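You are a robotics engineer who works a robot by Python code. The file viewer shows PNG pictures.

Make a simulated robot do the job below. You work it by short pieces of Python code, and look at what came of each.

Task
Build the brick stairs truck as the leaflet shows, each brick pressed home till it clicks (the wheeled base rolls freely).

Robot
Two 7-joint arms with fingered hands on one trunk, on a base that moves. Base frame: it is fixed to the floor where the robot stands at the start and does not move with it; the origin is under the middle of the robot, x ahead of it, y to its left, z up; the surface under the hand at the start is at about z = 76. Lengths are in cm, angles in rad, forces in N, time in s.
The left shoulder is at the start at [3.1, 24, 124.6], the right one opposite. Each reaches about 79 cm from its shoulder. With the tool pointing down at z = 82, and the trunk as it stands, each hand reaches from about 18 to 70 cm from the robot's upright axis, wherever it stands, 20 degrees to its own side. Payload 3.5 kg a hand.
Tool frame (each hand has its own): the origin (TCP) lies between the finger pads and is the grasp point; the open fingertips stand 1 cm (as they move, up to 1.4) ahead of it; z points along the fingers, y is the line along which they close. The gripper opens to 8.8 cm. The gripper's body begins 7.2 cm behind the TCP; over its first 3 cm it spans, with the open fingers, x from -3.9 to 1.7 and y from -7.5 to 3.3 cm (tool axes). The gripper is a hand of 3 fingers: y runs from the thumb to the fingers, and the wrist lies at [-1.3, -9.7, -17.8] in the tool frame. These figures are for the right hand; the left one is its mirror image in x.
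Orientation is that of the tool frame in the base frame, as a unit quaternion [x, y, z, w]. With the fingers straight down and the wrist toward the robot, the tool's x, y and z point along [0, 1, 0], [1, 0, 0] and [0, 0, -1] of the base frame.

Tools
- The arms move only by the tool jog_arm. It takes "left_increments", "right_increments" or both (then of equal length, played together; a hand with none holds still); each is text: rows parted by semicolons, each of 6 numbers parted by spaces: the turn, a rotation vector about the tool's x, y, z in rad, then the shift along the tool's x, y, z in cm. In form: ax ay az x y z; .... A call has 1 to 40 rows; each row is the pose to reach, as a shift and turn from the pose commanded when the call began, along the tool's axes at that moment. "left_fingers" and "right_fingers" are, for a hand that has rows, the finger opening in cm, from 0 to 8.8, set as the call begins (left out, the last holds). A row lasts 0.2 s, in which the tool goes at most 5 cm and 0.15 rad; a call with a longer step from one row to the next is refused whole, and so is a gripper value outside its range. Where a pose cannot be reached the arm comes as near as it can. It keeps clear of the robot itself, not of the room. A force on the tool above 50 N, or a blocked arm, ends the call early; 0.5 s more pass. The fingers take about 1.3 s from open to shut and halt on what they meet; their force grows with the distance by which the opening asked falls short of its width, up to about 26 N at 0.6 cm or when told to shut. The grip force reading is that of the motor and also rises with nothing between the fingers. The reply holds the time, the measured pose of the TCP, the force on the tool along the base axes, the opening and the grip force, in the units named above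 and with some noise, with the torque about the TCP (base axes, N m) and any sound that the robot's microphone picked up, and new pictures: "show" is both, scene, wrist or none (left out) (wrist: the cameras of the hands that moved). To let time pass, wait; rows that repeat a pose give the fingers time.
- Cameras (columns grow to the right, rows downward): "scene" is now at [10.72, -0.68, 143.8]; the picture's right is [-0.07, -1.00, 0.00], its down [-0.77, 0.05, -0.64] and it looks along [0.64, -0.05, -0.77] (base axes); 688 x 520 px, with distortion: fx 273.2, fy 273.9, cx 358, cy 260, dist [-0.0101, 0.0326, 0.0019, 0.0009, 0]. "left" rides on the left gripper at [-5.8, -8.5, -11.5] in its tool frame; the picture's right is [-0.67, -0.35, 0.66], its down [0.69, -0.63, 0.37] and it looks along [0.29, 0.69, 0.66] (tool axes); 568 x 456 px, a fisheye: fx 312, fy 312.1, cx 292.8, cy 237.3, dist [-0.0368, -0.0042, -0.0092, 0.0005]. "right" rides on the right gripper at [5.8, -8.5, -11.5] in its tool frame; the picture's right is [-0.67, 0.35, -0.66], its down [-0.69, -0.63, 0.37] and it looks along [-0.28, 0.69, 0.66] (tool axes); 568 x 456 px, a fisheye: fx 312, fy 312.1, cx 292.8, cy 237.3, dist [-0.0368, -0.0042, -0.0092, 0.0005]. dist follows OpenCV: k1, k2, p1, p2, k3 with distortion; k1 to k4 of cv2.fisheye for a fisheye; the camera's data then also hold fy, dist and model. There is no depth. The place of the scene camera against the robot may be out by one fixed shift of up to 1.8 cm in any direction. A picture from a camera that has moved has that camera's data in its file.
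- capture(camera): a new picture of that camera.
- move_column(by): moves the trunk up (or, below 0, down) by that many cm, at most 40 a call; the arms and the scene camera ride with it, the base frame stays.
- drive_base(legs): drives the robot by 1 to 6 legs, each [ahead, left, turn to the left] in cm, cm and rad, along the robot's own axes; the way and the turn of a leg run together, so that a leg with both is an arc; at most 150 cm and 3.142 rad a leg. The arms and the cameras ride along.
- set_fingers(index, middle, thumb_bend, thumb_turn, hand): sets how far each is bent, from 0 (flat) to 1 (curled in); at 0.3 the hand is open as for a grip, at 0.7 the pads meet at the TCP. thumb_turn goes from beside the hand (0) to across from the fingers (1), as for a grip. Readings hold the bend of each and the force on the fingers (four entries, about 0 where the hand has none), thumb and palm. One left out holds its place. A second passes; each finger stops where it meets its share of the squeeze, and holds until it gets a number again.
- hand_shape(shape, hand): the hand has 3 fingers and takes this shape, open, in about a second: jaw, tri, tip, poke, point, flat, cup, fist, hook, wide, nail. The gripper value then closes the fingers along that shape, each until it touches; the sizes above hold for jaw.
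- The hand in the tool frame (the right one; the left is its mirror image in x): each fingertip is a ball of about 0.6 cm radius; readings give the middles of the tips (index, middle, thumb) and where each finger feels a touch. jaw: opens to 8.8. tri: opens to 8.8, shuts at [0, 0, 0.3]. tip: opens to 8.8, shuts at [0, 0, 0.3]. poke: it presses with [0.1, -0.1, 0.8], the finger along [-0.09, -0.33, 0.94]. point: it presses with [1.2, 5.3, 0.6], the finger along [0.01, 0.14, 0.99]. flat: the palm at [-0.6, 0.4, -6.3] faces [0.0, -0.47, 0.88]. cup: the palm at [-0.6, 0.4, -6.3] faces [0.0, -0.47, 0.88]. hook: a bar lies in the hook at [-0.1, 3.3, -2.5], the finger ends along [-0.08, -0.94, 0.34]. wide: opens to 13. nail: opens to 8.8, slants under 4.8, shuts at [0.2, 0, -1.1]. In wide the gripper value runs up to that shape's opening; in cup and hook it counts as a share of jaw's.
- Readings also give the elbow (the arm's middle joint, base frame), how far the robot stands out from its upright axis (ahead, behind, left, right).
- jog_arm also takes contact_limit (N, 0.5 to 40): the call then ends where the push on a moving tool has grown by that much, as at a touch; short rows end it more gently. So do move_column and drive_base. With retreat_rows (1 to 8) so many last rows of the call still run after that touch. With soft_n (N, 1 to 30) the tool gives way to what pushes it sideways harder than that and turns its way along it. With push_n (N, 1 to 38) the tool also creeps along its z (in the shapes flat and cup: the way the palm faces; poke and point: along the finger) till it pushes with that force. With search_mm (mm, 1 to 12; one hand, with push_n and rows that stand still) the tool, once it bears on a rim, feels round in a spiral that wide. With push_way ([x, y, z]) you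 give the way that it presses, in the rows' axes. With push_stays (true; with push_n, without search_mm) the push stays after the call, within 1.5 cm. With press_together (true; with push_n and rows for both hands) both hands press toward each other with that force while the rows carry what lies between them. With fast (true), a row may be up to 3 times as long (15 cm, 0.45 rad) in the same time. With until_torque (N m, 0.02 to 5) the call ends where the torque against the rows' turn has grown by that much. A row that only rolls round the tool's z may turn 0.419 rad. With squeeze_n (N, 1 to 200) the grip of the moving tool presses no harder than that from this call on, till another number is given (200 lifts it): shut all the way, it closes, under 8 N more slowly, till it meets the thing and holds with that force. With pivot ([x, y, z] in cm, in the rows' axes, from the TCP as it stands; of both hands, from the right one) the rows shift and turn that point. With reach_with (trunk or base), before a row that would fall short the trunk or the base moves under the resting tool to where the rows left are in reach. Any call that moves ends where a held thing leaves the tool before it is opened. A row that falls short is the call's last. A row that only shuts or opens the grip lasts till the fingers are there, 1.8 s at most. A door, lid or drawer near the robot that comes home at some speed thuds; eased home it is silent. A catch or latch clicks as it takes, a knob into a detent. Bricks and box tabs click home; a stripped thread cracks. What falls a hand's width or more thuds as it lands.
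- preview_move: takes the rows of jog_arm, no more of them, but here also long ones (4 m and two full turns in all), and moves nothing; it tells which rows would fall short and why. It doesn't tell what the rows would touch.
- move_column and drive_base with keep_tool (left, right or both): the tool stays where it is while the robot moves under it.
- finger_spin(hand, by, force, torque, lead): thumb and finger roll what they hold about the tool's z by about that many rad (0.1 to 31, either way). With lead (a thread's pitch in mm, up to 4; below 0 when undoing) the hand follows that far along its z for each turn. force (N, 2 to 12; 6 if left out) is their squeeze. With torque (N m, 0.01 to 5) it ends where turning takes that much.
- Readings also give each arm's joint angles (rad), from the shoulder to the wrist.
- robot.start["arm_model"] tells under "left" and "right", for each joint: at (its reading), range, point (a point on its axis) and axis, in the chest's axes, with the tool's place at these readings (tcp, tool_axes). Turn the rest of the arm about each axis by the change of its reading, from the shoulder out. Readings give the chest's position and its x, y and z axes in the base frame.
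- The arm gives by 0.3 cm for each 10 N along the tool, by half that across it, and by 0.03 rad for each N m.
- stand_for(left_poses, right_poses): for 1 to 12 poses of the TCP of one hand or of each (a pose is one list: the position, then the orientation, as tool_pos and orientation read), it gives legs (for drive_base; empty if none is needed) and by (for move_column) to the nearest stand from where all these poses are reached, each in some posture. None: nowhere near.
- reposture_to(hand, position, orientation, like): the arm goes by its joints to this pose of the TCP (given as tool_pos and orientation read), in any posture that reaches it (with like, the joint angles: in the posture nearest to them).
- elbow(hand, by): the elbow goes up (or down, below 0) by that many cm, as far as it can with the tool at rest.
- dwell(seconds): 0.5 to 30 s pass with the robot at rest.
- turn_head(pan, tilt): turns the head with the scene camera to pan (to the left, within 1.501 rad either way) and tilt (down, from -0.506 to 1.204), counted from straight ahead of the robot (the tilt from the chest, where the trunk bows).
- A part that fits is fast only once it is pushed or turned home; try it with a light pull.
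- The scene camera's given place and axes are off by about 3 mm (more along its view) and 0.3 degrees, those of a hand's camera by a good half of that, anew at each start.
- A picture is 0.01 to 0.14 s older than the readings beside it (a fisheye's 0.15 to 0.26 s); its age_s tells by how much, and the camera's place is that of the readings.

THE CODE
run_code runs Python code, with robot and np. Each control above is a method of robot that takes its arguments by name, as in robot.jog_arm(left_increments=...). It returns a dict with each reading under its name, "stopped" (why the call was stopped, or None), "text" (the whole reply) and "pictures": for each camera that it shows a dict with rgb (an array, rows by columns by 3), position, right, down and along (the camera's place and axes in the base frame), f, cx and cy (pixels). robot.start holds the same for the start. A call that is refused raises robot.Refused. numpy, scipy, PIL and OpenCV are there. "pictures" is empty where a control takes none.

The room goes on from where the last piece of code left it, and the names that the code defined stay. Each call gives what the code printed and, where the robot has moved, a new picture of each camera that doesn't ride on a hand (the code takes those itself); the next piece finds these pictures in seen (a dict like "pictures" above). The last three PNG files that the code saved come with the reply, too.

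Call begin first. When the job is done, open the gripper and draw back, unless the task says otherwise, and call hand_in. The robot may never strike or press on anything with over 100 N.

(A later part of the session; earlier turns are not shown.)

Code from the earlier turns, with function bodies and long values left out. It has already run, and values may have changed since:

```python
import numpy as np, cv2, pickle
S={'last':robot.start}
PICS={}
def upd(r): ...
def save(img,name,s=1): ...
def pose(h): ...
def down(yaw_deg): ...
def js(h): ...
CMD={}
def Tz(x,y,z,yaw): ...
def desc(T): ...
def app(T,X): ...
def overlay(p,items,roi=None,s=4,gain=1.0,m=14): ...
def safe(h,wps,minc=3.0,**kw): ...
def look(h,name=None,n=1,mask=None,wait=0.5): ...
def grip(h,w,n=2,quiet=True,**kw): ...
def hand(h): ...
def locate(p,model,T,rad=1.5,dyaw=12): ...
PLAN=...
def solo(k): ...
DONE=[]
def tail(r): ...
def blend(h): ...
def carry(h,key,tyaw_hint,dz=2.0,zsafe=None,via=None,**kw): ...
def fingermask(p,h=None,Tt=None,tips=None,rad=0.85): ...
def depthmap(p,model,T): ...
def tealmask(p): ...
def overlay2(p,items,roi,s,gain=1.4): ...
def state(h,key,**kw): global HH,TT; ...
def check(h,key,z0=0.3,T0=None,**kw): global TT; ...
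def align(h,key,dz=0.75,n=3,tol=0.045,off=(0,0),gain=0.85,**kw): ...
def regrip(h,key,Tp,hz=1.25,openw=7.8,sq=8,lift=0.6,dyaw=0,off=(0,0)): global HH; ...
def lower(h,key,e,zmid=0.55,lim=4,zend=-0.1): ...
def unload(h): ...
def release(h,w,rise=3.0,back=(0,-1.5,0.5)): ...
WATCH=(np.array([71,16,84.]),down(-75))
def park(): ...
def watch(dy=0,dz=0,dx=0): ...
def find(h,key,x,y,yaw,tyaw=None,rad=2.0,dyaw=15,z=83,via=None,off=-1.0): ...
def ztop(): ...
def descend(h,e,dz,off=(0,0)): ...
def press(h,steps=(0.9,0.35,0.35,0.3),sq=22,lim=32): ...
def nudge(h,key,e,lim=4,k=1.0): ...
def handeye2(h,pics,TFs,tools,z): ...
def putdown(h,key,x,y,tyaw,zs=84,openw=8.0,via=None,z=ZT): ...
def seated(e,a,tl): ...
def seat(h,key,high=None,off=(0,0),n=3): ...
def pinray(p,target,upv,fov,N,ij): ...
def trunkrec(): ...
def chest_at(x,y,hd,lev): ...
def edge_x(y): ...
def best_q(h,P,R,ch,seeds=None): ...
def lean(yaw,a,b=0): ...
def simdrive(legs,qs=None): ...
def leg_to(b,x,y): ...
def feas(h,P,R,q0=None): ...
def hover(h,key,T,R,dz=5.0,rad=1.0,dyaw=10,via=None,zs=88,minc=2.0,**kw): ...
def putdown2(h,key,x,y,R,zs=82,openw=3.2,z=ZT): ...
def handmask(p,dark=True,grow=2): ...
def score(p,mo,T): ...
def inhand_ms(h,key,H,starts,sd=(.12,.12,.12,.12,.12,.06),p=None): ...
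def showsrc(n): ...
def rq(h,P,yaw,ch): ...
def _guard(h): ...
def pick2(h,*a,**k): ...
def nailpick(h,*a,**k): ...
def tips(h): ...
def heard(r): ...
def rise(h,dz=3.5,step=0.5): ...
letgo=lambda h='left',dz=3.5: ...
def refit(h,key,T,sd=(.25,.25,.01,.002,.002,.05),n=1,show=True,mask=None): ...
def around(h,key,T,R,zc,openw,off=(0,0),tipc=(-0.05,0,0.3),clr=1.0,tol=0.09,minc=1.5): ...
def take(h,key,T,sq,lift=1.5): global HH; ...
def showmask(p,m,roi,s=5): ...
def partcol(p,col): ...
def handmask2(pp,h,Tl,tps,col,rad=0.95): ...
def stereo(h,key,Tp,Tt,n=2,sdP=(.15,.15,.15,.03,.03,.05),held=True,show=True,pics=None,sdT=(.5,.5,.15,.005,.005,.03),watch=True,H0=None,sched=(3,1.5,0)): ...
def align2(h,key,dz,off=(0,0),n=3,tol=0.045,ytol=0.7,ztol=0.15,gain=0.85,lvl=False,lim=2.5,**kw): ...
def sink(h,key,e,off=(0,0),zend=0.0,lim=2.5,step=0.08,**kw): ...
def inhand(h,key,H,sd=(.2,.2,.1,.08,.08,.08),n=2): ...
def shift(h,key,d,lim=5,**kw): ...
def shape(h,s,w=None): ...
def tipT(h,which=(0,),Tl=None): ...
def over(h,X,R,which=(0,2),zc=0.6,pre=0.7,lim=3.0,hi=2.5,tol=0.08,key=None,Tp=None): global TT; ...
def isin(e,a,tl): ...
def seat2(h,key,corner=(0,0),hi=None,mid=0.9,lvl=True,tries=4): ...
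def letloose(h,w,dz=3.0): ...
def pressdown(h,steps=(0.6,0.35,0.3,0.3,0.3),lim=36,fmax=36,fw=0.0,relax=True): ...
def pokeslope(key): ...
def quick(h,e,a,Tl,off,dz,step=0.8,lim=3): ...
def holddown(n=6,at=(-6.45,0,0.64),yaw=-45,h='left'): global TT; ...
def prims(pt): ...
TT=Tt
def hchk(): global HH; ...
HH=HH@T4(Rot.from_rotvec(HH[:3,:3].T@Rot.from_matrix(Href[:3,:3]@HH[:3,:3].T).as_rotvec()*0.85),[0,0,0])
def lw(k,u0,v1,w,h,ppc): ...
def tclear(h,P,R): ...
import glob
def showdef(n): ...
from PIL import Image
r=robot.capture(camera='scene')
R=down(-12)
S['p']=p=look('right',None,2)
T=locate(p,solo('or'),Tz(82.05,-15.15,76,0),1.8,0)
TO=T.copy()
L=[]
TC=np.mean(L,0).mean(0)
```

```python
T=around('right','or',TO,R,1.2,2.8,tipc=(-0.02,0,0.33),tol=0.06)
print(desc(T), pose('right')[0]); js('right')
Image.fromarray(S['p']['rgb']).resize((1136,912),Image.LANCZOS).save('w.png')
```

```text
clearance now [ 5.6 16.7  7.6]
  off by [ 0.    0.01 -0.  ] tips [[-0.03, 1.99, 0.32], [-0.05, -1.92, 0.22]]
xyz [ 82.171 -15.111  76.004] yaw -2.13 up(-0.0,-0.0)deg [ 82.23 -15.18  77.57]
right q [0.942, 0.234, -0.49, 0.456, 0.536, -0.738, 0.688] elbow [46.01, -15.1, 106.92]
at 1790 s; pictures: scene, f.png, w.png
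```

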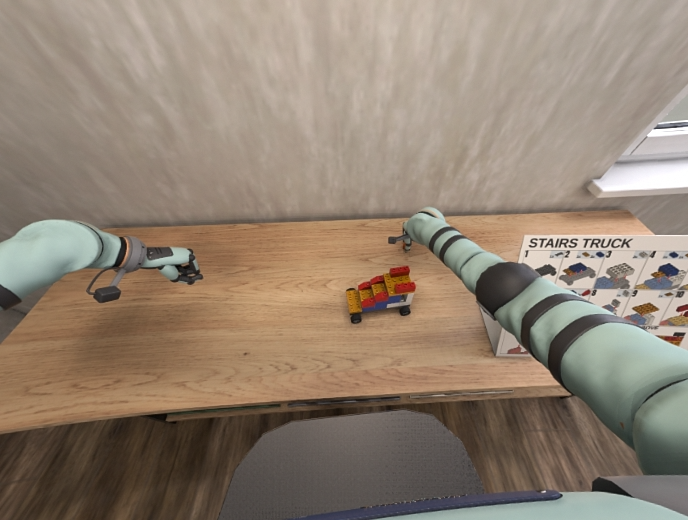

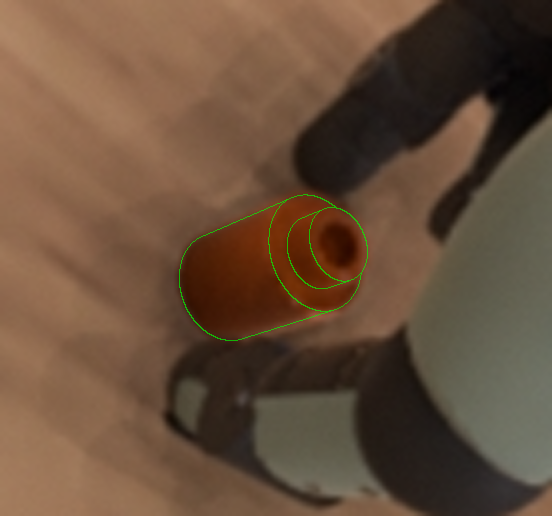

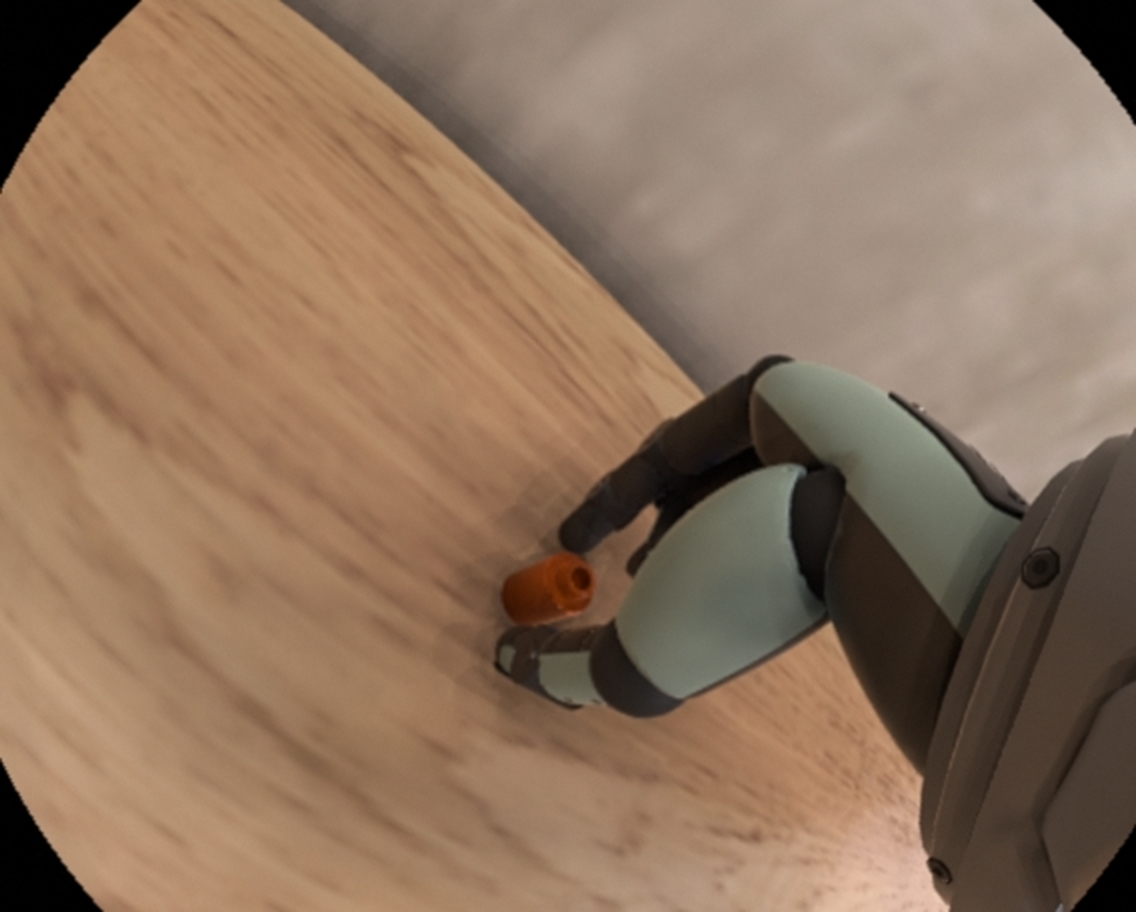

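```python
take('right','or',T,4,lift=0.6)
Image.fromarray(S['pin']['rgb']).resize((1136,912),Image.LANCZOS).save('w.png')
print(HH.round(3))
```

```text
right tip w 1.2 g 3.7 tips [[-0.05, 1.01, 0.37], [-0.75, -0.4, -4.31], [-0.02, -1.34, 0.16]] bend [0.65, 0.96, 0.63, 1.0] ff [4.1, 0.0, 0.1, 0.1, 4.1, 0.0] F [0.4, -0.9, -0.8]
   touch [[0.01, 0.62, 0.45], None, [0.01, -0.89, 0.22]] pos [ 82.23 -15.18  77.56]
right tip w 1.16 g 4.1 tips [[-0.05, 1.01, 0.37], [-0.75, -0.28, -4.67], [-0.02, -1.34, 0.16]] bend [0.65, 0.98, 0.63, 1.0] ff [3.9, 0.0, 0.1, 0.0, 3.8, 0.1] F [0.2, -0.1, -0.6]
  in hand [-0.01 -0.1   1.54] expected [ 0.05 -0.07  1.56] rot [-0.1  0.7  0.1]
[[ 0.17   0.985 -0.012 -0.009]
 [ 0.985 -0.17  -0.003 -0.105]
 [-0.005 -0.011 -1.     1.541]
 [ 0.     0.     0.     1.   ]]
at 1793 s; pictures: scene, h.png, w.png
```

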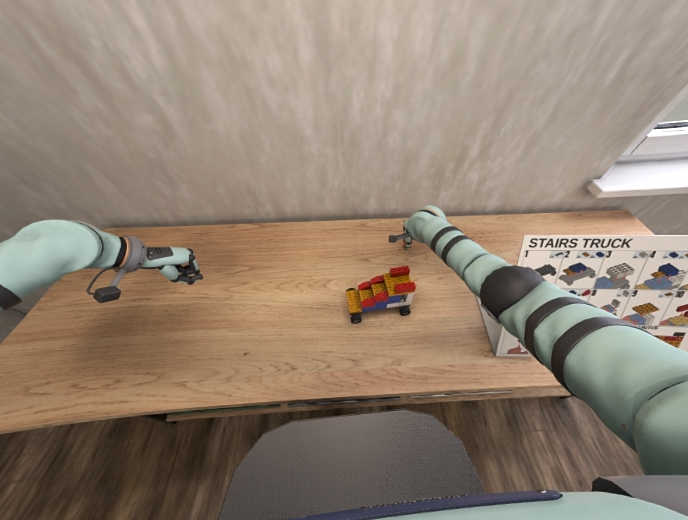

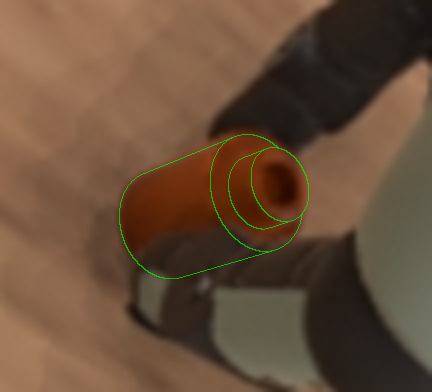

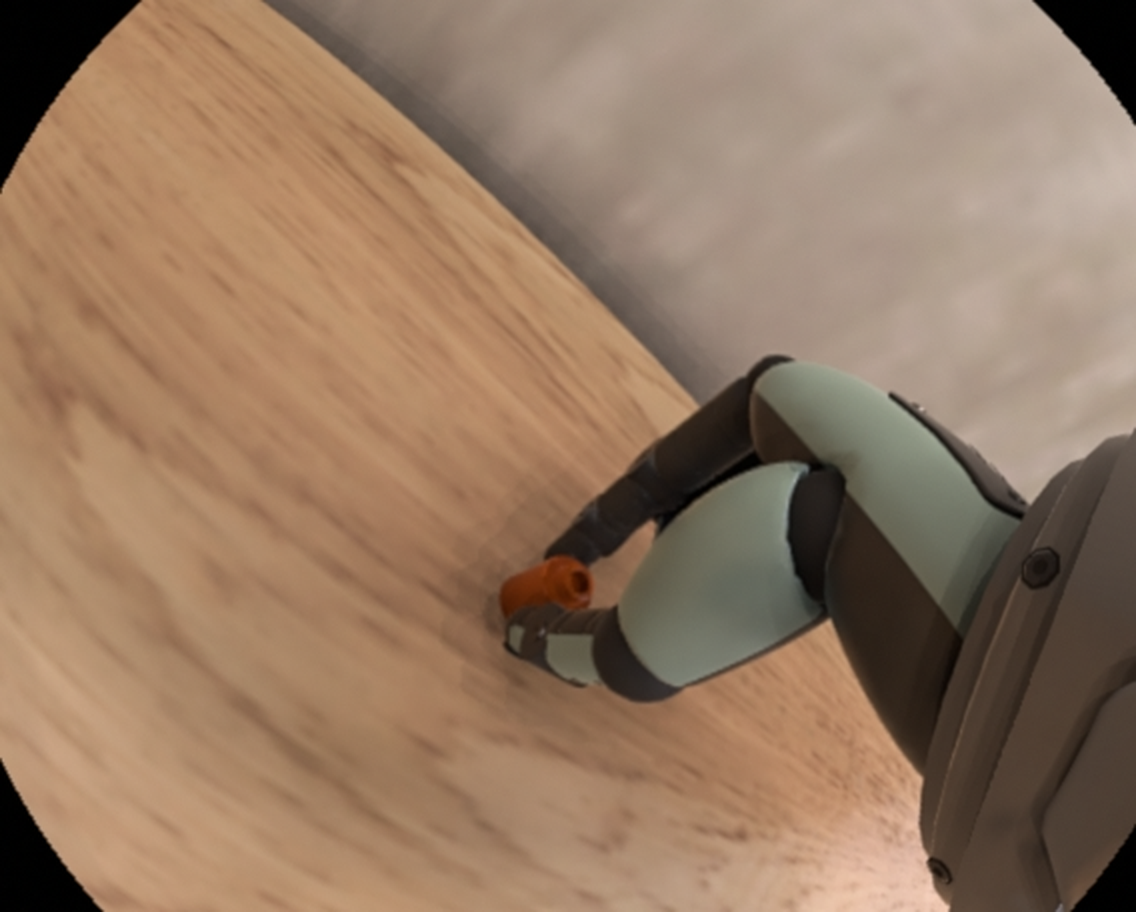

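```python
print(WATCH[0], pose('left')[0])
watch(dy=-6,dz=8)
HH2=inhand('right','or',HH); hand('right')
q=look('left',None,1); Image.fromarray(q['rgb']).resize((1136,912),Image.LANCZOS).save('w.png')
slot=app(TT,[7.2,2.4,8.32]).ravel(); print(slot)
for y in (-12,-2,-25,-40):
    print(y,feas('right',slot+[0,0,1.55],down(y)),tclear('right',slot+[0,0,1.55],down(y)))
```

```text
[71. 16. 84.] [70.07 39.99 91.76]
  in hand [ 0.   -0.12  1.52] expected [-0.01 -0.1   1.54] rot [0.2 0.  1.3]
right tip w 1.16 g 4.6 tips [[-0.05, 1.01, 0.37], [-0.75, -0.28, -4.67], [-0.02, -1.34, 0.16]] bend [0.65, 0.98, 0.63, 1.0] ff [3.9, 0.0, 0.0, 0.0, 3.8, 0.0] F [-0.2, -0.3, -0.1]
[66.389 -8.69  87.552]
-12 clear [11.9 14.5 24. ] e 0.0 marg 0.66(j4) elb 1.86 | every row is in reach right fingertips at the last pose, as now bent ( [17.1, 13.5, 5.6, 10.3]
-2 clear [10.8 15.5 24.1] e 0.0 marg 0.65(j4) elb 1.86 | every row is in reach right fingertips at the last pose, as now bent ( [18.2, 13.8, 5.6, 10.4]
-25 clear [13.6 13.8 24.2] e 0.0 marg 0.58(j2) elb 1.83 | every row is in reach right fingertips at the last pose, as now bent ( [15.9, 13.2, 5.7, 10.4]
-40 clear [15.7 13.6 24.7] e 0.0 marg 0.45(j2) elb 1.76 | every row is in reach right fingertips at the last pose, as now bent ( [14.9, 12.8, 5.7, 10.5]
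at 1798 s; pictures: scene, h.png, w.png
```

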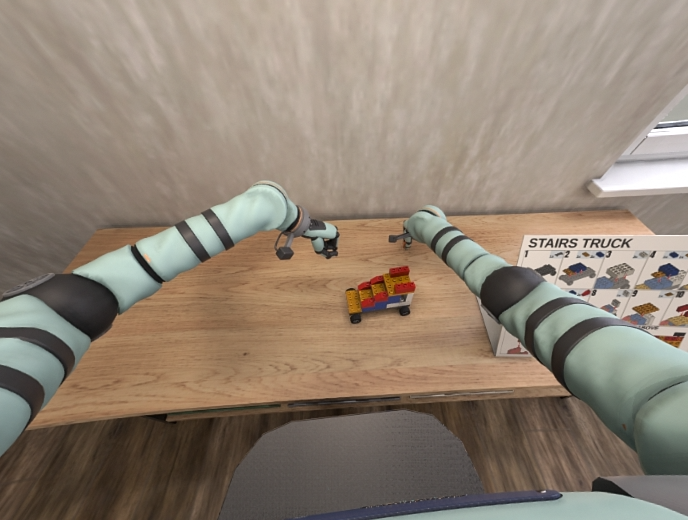

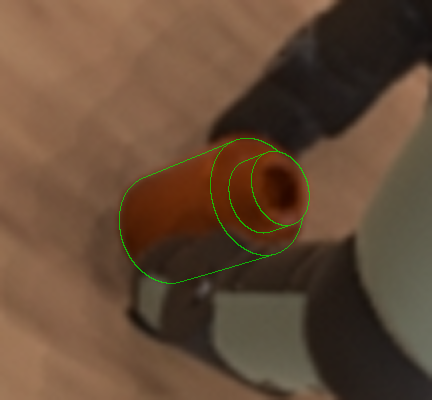

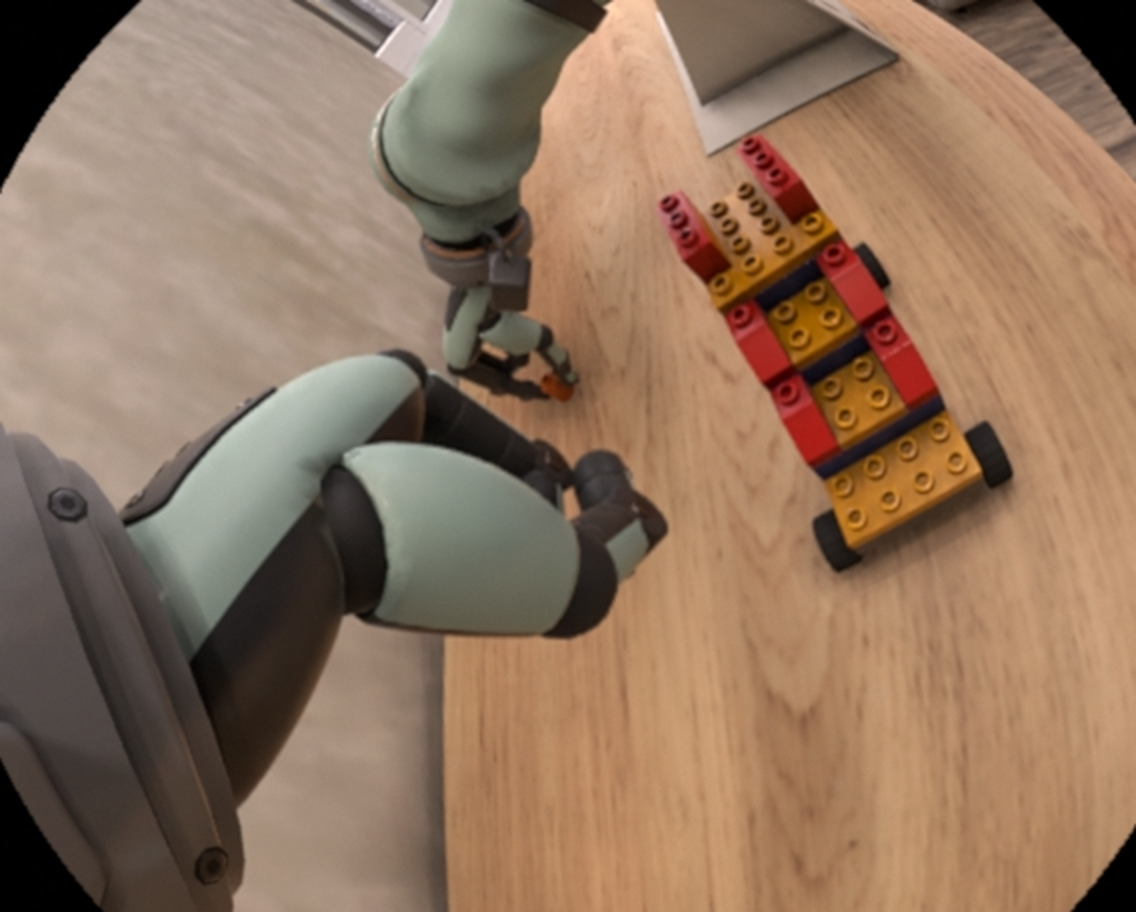

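```python
HH=HH2
P,R=CMD['right']
safe('right',[([P[0],P[1],93.0],R)],step=1.5,hold=1,quiet=True)
carry('right','or',-5,dz=1.8,zsafe=93.0)
e,a,tl,turn,Tl=state('right','or')
```

```text
clearance now [ 5.1 24.   7.6]
right at [66.4  -8.69 90.95] err [-0.11 -0.01  0.08] ang 0.007 F [0.7, -0.4, 0.2] w 0.93 g 3.6 stop: None
right tip w 0.93 g 3.6 tips [[-0.05, 1.01, 0.37], [-0.75, -0.28, -4.67], [-0.05, -1.37, 0.26]] bend [0.65, 0.98, 0.65, 1.0] ff [4.3, 0.0, 0.0, 0.0, 4.3, 0.1] F [0.7, -0.4, 0.2]
  now [-0.02  -0.188  1.941] yaw 5.17 tilt [-0.9 -0.4] | H [ 0.01 -0.15  1.49] | truck [64.4  -1.44 79.2 ] -92.3 reg [-0.01  0.05 -0.05] F [0.12, 0.13, 0.02]
at 1804 s; pictures: scene, m.png
```

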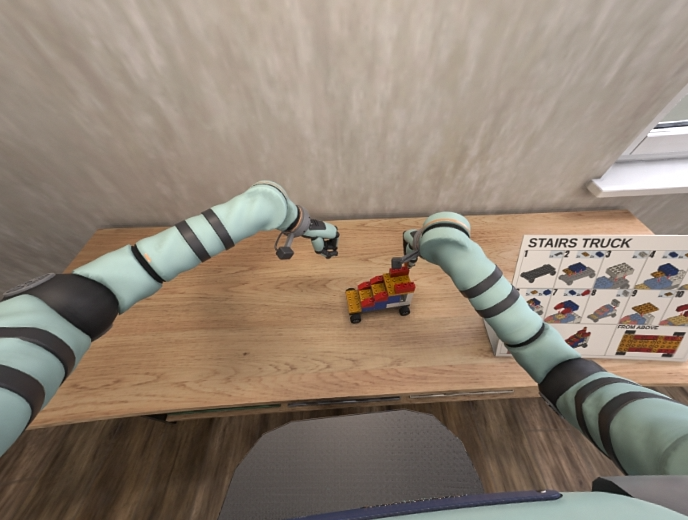

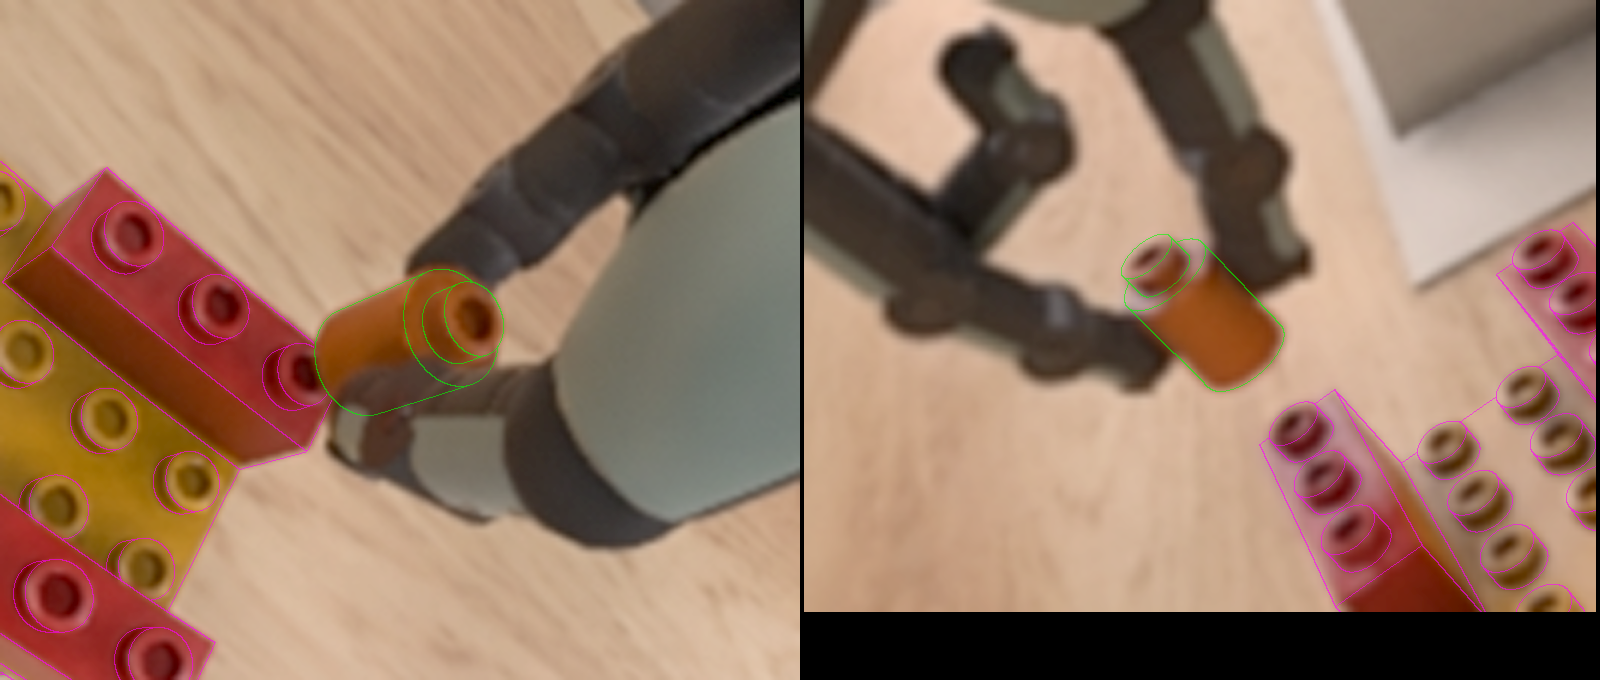

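```python
ok=seat2('right','or',corner=(0,0),mid=1.0,lvl=False); print(ok); hand('right')
```

```text
now [-0.022 -0.164  1.938] yaw 4.01 tilt [-0.9 -0.4] | H [ 0.01 -0.14  1.49] | truck [64.38 -1.44 79.2 ] -92.3 reg [0.01 0.01 0.01] F [-0.11, -0.01, -0.13]
  now [0.032 0.047 0.885] yaw 4.30 tilt [-1.2 -0.5] | H [ 0.01 -0.15  1.49] | truck [64.35 -1.37 79.18] -92.3 reg [ 0.02 -0.07  0.02] F [-0.04, 0.05, 0.22]
  now [0.022 0.042 0.902] yaw 4.50 tilt [-0.9 -0.8] | H [ 0.01 -0.15  1.47] | truck [64.35 -1.37 79.18] -92.3 reg [-0.01 -0.   -0.  ] F [-0.22, -0.18, -0.01]
  now [0.03  0.049 0.829] yaw 5.22 tilt [-0.8 -0.6] | H [ 0.01 -0.15  1.49] | truck [64.34 -1.38 79.15] -92.3 reg [0.   0.01 0.03] F [-0.28, -0.25, -0.09]
right at [66.65 -8.64 89.4 ] err [0.04 0.04 0.35] ang 0.004 F [-0.2, 0.2, 0.8] w 0.92 g 3.6 stop: stopped in row 9 (right hand): the force on the tool changed by as much as was asked; the commanded pose now lies on the row's line, as far along as the tool got
  now [-0.018 -0.052  0.457] yaw 4.55 tilt [-0.1  1. ] | H [ 0.02 -0.15  1.45] | truck [64.42 -1.36 79.15] -92.3 reg [-0.08 -0.03 -0.  ] F [-0.4, 0.41, 0.95]
  now [-0.015  0.031  0.377] yaw 5.66 tilt [-0.2  3.3] | H [ 0.03 -0.18  1.47] | truck [64.4  -1.35 79.24] -92.2 reg [ 0.02 -0.   -0.08] F [0.46, 0.02, -0.1]
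  now [0.001 0.038 0.344] yaw 5.48 tilt [0.1 2.6] | H [ 0.02 -0.11  1.47] | truck [64.36 -1.33 79.15] -92.3 reg [ 0.03 -0.01  0.09] F [1.22, -0.03, 0.74]
True
right tip w 1.01 g 3.8 tips [[0.08, 1.04, 0.45], [-0.75, -0.28, -4.67], [0.03, -1.27, 0.18]] bend [0.64, 0.98, 0.63, 1.0] ff [4.6, 0.0, 0.0, 0.0, 3.4, 0.1] F [1.1, 0.4, 0.9]
at 1813 s; pictures: scene, m.png
```

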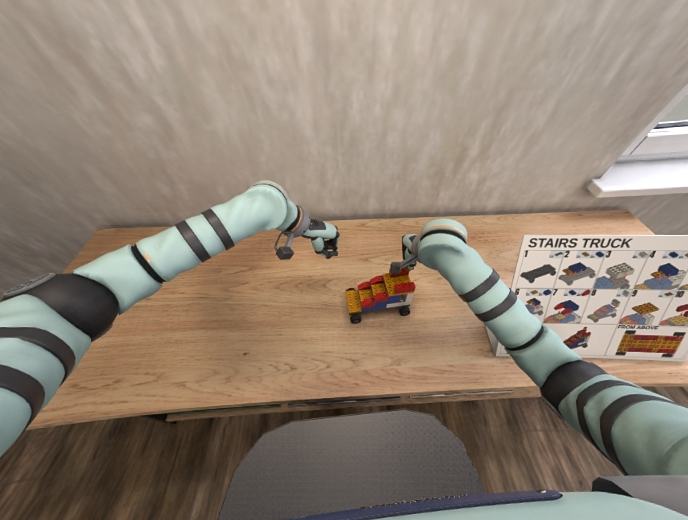

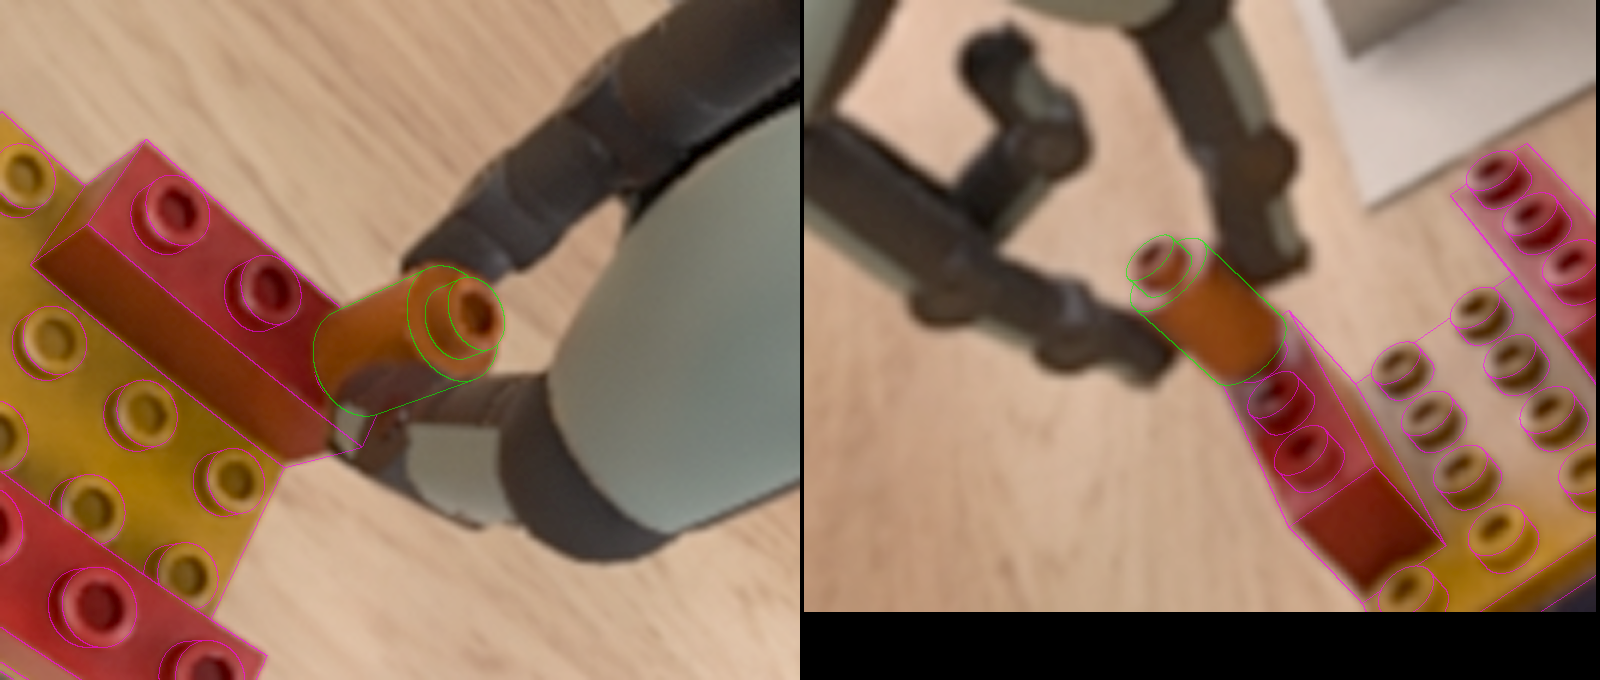

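```python
e,a,tl=shift('right','or',(0,0.035,-0.03),sdP=(.15,.15,.15,.06,.06,.05))
grip('right',0,n=2,squeeze_n=6); hand('right')
res=pressdown('right',steps=(0.15,0.15,0.15,0.15),lim=7,fmax=5.5,relax=False); print(res)
e,a,tl,turn,Tl=state('right','or',sdP=(.15,.15,.3,.06,.06,.05))
```

```text
now [-0.002  0.037  0.314] yaw 7.82 tilt [0.2 3.8] | H [ 0.08 -0.2   1.47] | truck [64.34 -1.36 79.16] -92.3 reg [ 0.02  0.06 -0.02] F [0.17, -0.2, 0.59]
right tip w 1.15 g 5.8 tips [[0.08, 0.94, 0.28], [-0.7, -0.14, -4.8], [0.11, -1.4, 0.21]] bend [0.66, 1.0, 0.63, 1.0] ff [5.5, 0.0, 0.0, 0.0, 5.9, 0.0] F [-0.3, -0.5, 0.4]
  press 0.15 z 89.2 F [0.0, 0.4, 4.4] tips [[0.08, 0.94, 0.28], [0.01, -1.28, 0.2]] None None
  press 0.15 z 89.13 F [-0.3, -0.2, 4.2] tips [[0.08, 0.94, 0.28], [0.01, -1.28, 0.2]] None None
  press 0.15 z 88.84 F [0.1, -0.5, 4.7] tips [[0.08, 0.94, 0.28], [0.01, -1.28, 0.2]] click None
click
  now [-0.015  0.04  -0.023] yaw 7.99 tilt [1.3 1.4] | H [ 0.07 -0.14  1.4 ] | truck [64.38 -1.37 79.15] -92.3 reg [-0.03  0.03  0.  ] F [-0.28, 0.21, 4.41]
at 1818 s; pictures: scene, m.png
```

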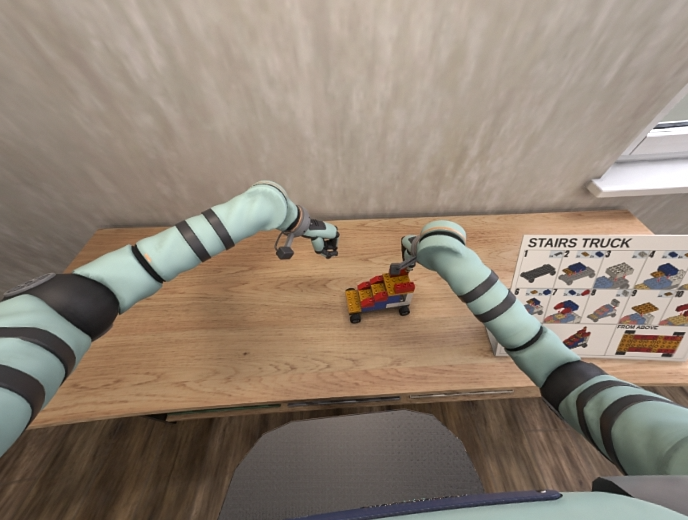

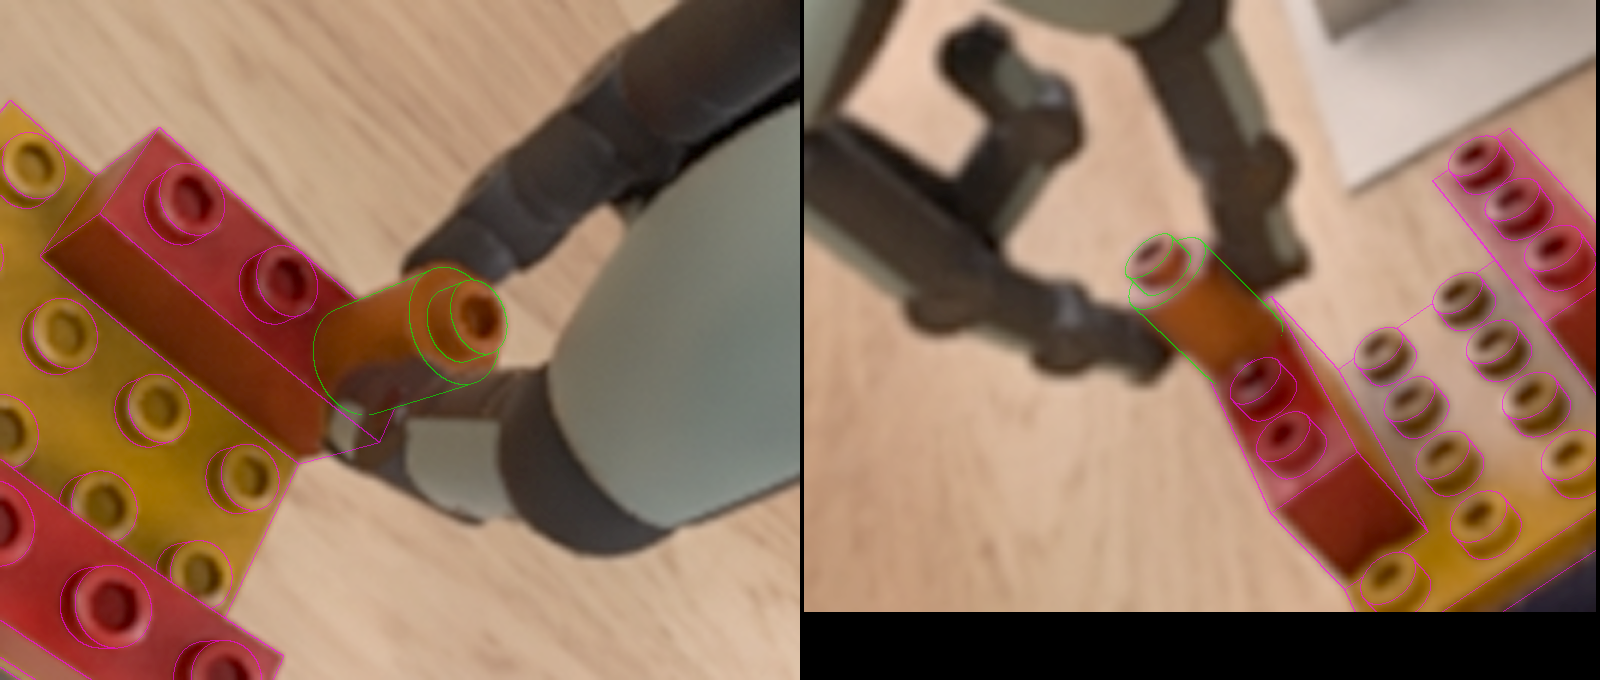

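```python
letloose('right',3.2,dz=3.5)
Tp=check('right','or',z0=0.15)
DONE.append('or'); print(DONE, len(DONE), [k for k in PLAN if k not in DONE])
```

```text
check or [-0.006  0.028  0.016] yaw 1.75 tilt [0.2 0.8] | truck xyz [64.348 -1.334 79.201] yaw -92.33 up(-0.1,0.2)deg reg [ 0.03 -0.05 -0.04]
['y24', 'b1', 'b2', 'w1', 'w2', 'b3', 'p1', 's1', 's2', 'p2', 'q2', 'q1', 'b4', 's3', 's4', 'win', 'y44', 'r1', 'r2', 'or'] 20 []
at 1822 s; pictures: scene, m.png
```

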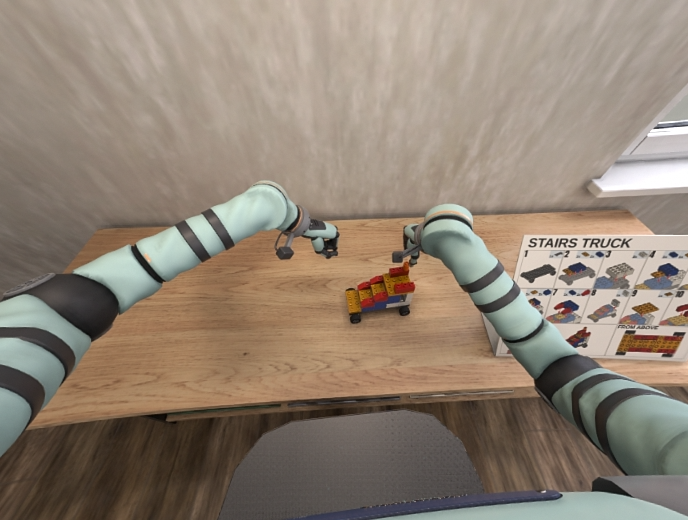

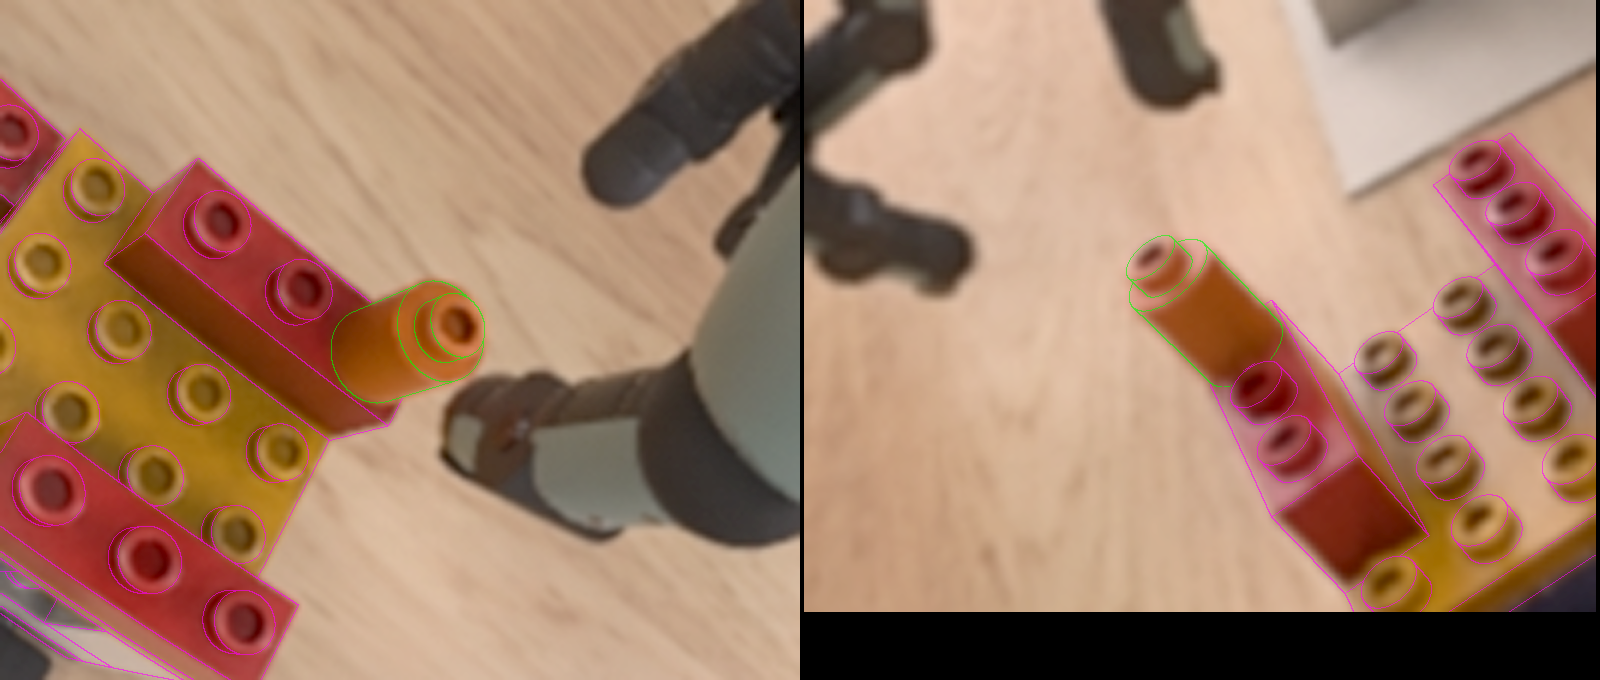

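```python
rise('right',4,step=1.0)
print(list(PICS.keys()))
import os
print(sorted([(f,Image.open(f).size) for f in glob.glob('*.png')]))
for k,v in PLAN.items(): print(k,v['kind'],v['nx'],v['ny'],v['h'],v['col'],v['t'],v['k'])
```

```text
['s0', 'l0', 'r0', 'lf0', 'lt0', 'lt1', 'lt2', 'lt3', 'lt4', 'lm4', 'lm3', 'lm2', 'lm1', 'lm0', 'lb0', 'lb1', 'lb2', 's1', 'l1', 'r1', 'r2', 'c0', 'cr0', 'cr1', 'cr2', 'cr3', 'cr4', 'cr5', 'cr6', 'cr7', 'cr8', 'cr9', 'y24a', 'h_jaw_3.2', 'h_jaw_1.6', 'h_tip_3.2', 'h_tip_1.6', 'h_nail_3.2', 'h_nail_1.6', 'y24h', 'y24b', 'y24c', 'l2', 'y24h2', 'bk1', 'body', 's3', 'body2', 'bk2', 'bk3']
[('a.png', (1376, 1040)), ('a.png.png', (1376, 1040)), ('b.png', (1383, 632)), ('b.png.png', (1136, 912)), ('c.png', (704, 704)), ('f.png', (552, 516)), ('h.png', (432, 400)), ('left.png', (1136, 912)), ('m.png', (1600, 680)), ('right.png', (1136, 912)), ('scene.png', (1376, 1040)), ('top.png', (1080, 1440)), ('w.png', (1136, 912))]
y24 brick 4 2 0.64 yellow [-6.4  0.   0. ] 1
b1 brick 4 2 1.92 blue [-3.2  0.   0. ] 1
b2 brick 4 2 1.92 blue [0. 0. 0.] 1
w1 brick 4 2 1.92 white [3.2 0.  0. ] 1
w2 brick 4 2 1.92 white [6.4 0.  0. ] 1
b3 brick 4 2 1.92 blue [0.   0.   1.92] 1
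p1 brick 2 2 0.64 yellow [-3.2   0.    1.92] 1
s1 slope 2 1 1.92 red [-3.2  -2.4   1.92] 0
s2 slope 2 1 1.92 red [-3.2   2.4   1.92] 0
p2 brick 2 2 0.64 yellow [0.   0.   3.84] 1
q1 brick 2 2 1.92 blue [ 3.2  -1.6   1.92] 1
q2 brick 2 2 1.92 blue [3.2  1.6  1.92] 1
b4 brick 4 2 1.92 blue [3.2  0.   3.84] 1
s3 slope 2 1 1.92 red [ 0.   -2.4   3.84] 0
s4 slope 2 1 1.92 red [0.   2.4  3.84] 0
win brick 4 1 3.84 white [7.2  0.   1.92] 1
y44 brick 4 4 0.64 yellow [4.8  0.   5.76] 1
r1 brick 3 1 1.92 red [ 5.6 -2.4  6.4] 0
r2 brick 3 1 1.92 red [5.6 2.4 6.4] 0
or round 1 1 1.92 orange [7.2  2.4  8.32] 0
at 1824 s; pictures: scene
```

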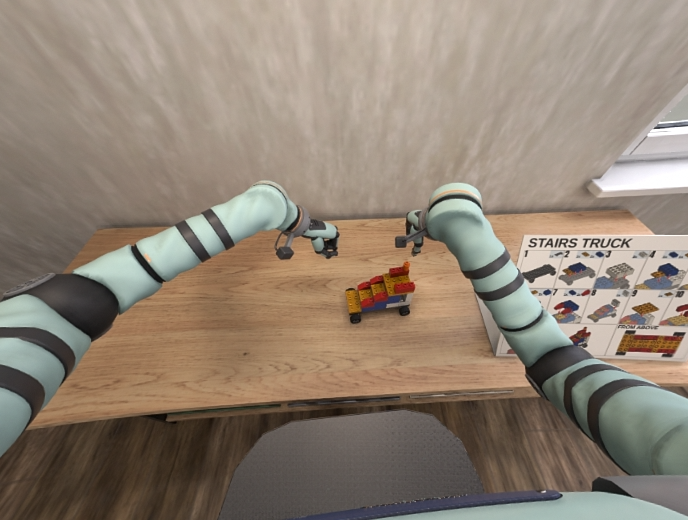

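```python
def sheet(keys,name,s=1.5):
    ims=[Image.fromarray(PICS[k]['rgb']).resize((int(568*s),int(456*s)),Image.LANCZOS) for k in keys]
    W=ims[0].size[0];H=ims[0].size[1]; n=len(ims); c=2 if n<=4 else 3; rws=(n+c-1)//c
    o=Image.new('RGB',(W*c,H*rws))
    for i,im in enumerate(ims): o.paste(im,((i%c)*W,(i//c)*H))
    o.save(name)
sheet(['lt0','lt1','lt2','lt3','lt4','lf0'],'a.png',1.15)
sheet(['lm0','lm1','lm2','lm3','lm4'],'b.png',1.15)
sheet(['lb0','lb1','lb2'],'c.png',1.6)
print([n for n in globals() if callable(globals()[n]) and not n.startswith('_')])
```

```text
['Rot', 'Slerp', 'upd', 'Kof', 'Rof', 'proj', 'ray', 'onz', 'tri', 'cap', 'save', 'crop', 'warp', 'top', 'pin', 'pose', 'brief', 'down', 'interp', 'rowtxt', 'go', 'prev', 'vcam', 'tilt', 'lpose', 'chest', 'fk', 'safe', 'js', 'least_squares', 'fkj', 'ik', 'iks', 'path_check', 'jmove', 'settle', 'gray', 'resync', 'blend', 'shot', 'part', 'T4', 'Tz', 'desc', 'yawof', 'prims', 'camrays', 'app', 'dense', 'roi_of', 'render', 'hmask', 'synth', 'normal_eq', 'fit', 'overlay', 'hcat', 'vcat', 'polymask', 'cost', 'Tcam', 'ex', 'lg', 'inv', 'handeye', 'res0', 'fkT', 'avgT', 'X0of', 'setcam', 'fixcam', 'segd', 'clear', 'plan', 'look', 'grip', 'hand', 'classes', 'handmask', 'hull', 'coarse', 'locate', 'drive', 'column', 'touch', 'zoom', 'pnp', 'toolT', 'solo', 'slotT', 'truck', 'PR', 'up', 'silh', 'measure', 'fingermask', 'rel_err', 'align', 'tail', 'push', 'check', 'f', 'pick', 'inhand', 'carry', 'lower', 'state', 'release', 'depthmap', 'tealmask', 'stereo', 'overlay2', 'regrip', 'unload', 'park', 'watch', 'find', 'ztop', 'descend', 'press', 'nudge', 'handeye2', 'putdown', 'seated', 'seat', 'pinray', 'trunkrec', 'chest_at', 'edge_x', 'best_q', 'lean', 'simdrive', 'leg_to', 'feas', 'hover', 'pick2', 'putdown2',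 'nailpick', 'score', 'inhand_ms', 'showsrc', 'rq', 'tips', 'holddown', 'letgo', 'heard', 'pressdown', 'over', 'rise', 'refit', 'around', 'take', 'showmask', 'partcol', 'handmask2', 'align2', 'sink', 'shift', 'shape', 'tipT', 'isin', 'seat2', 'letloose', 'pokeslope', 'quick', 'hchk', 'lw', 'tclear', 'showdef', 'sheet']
at 1824 s; pictures: a.png, b.png, c.png
```

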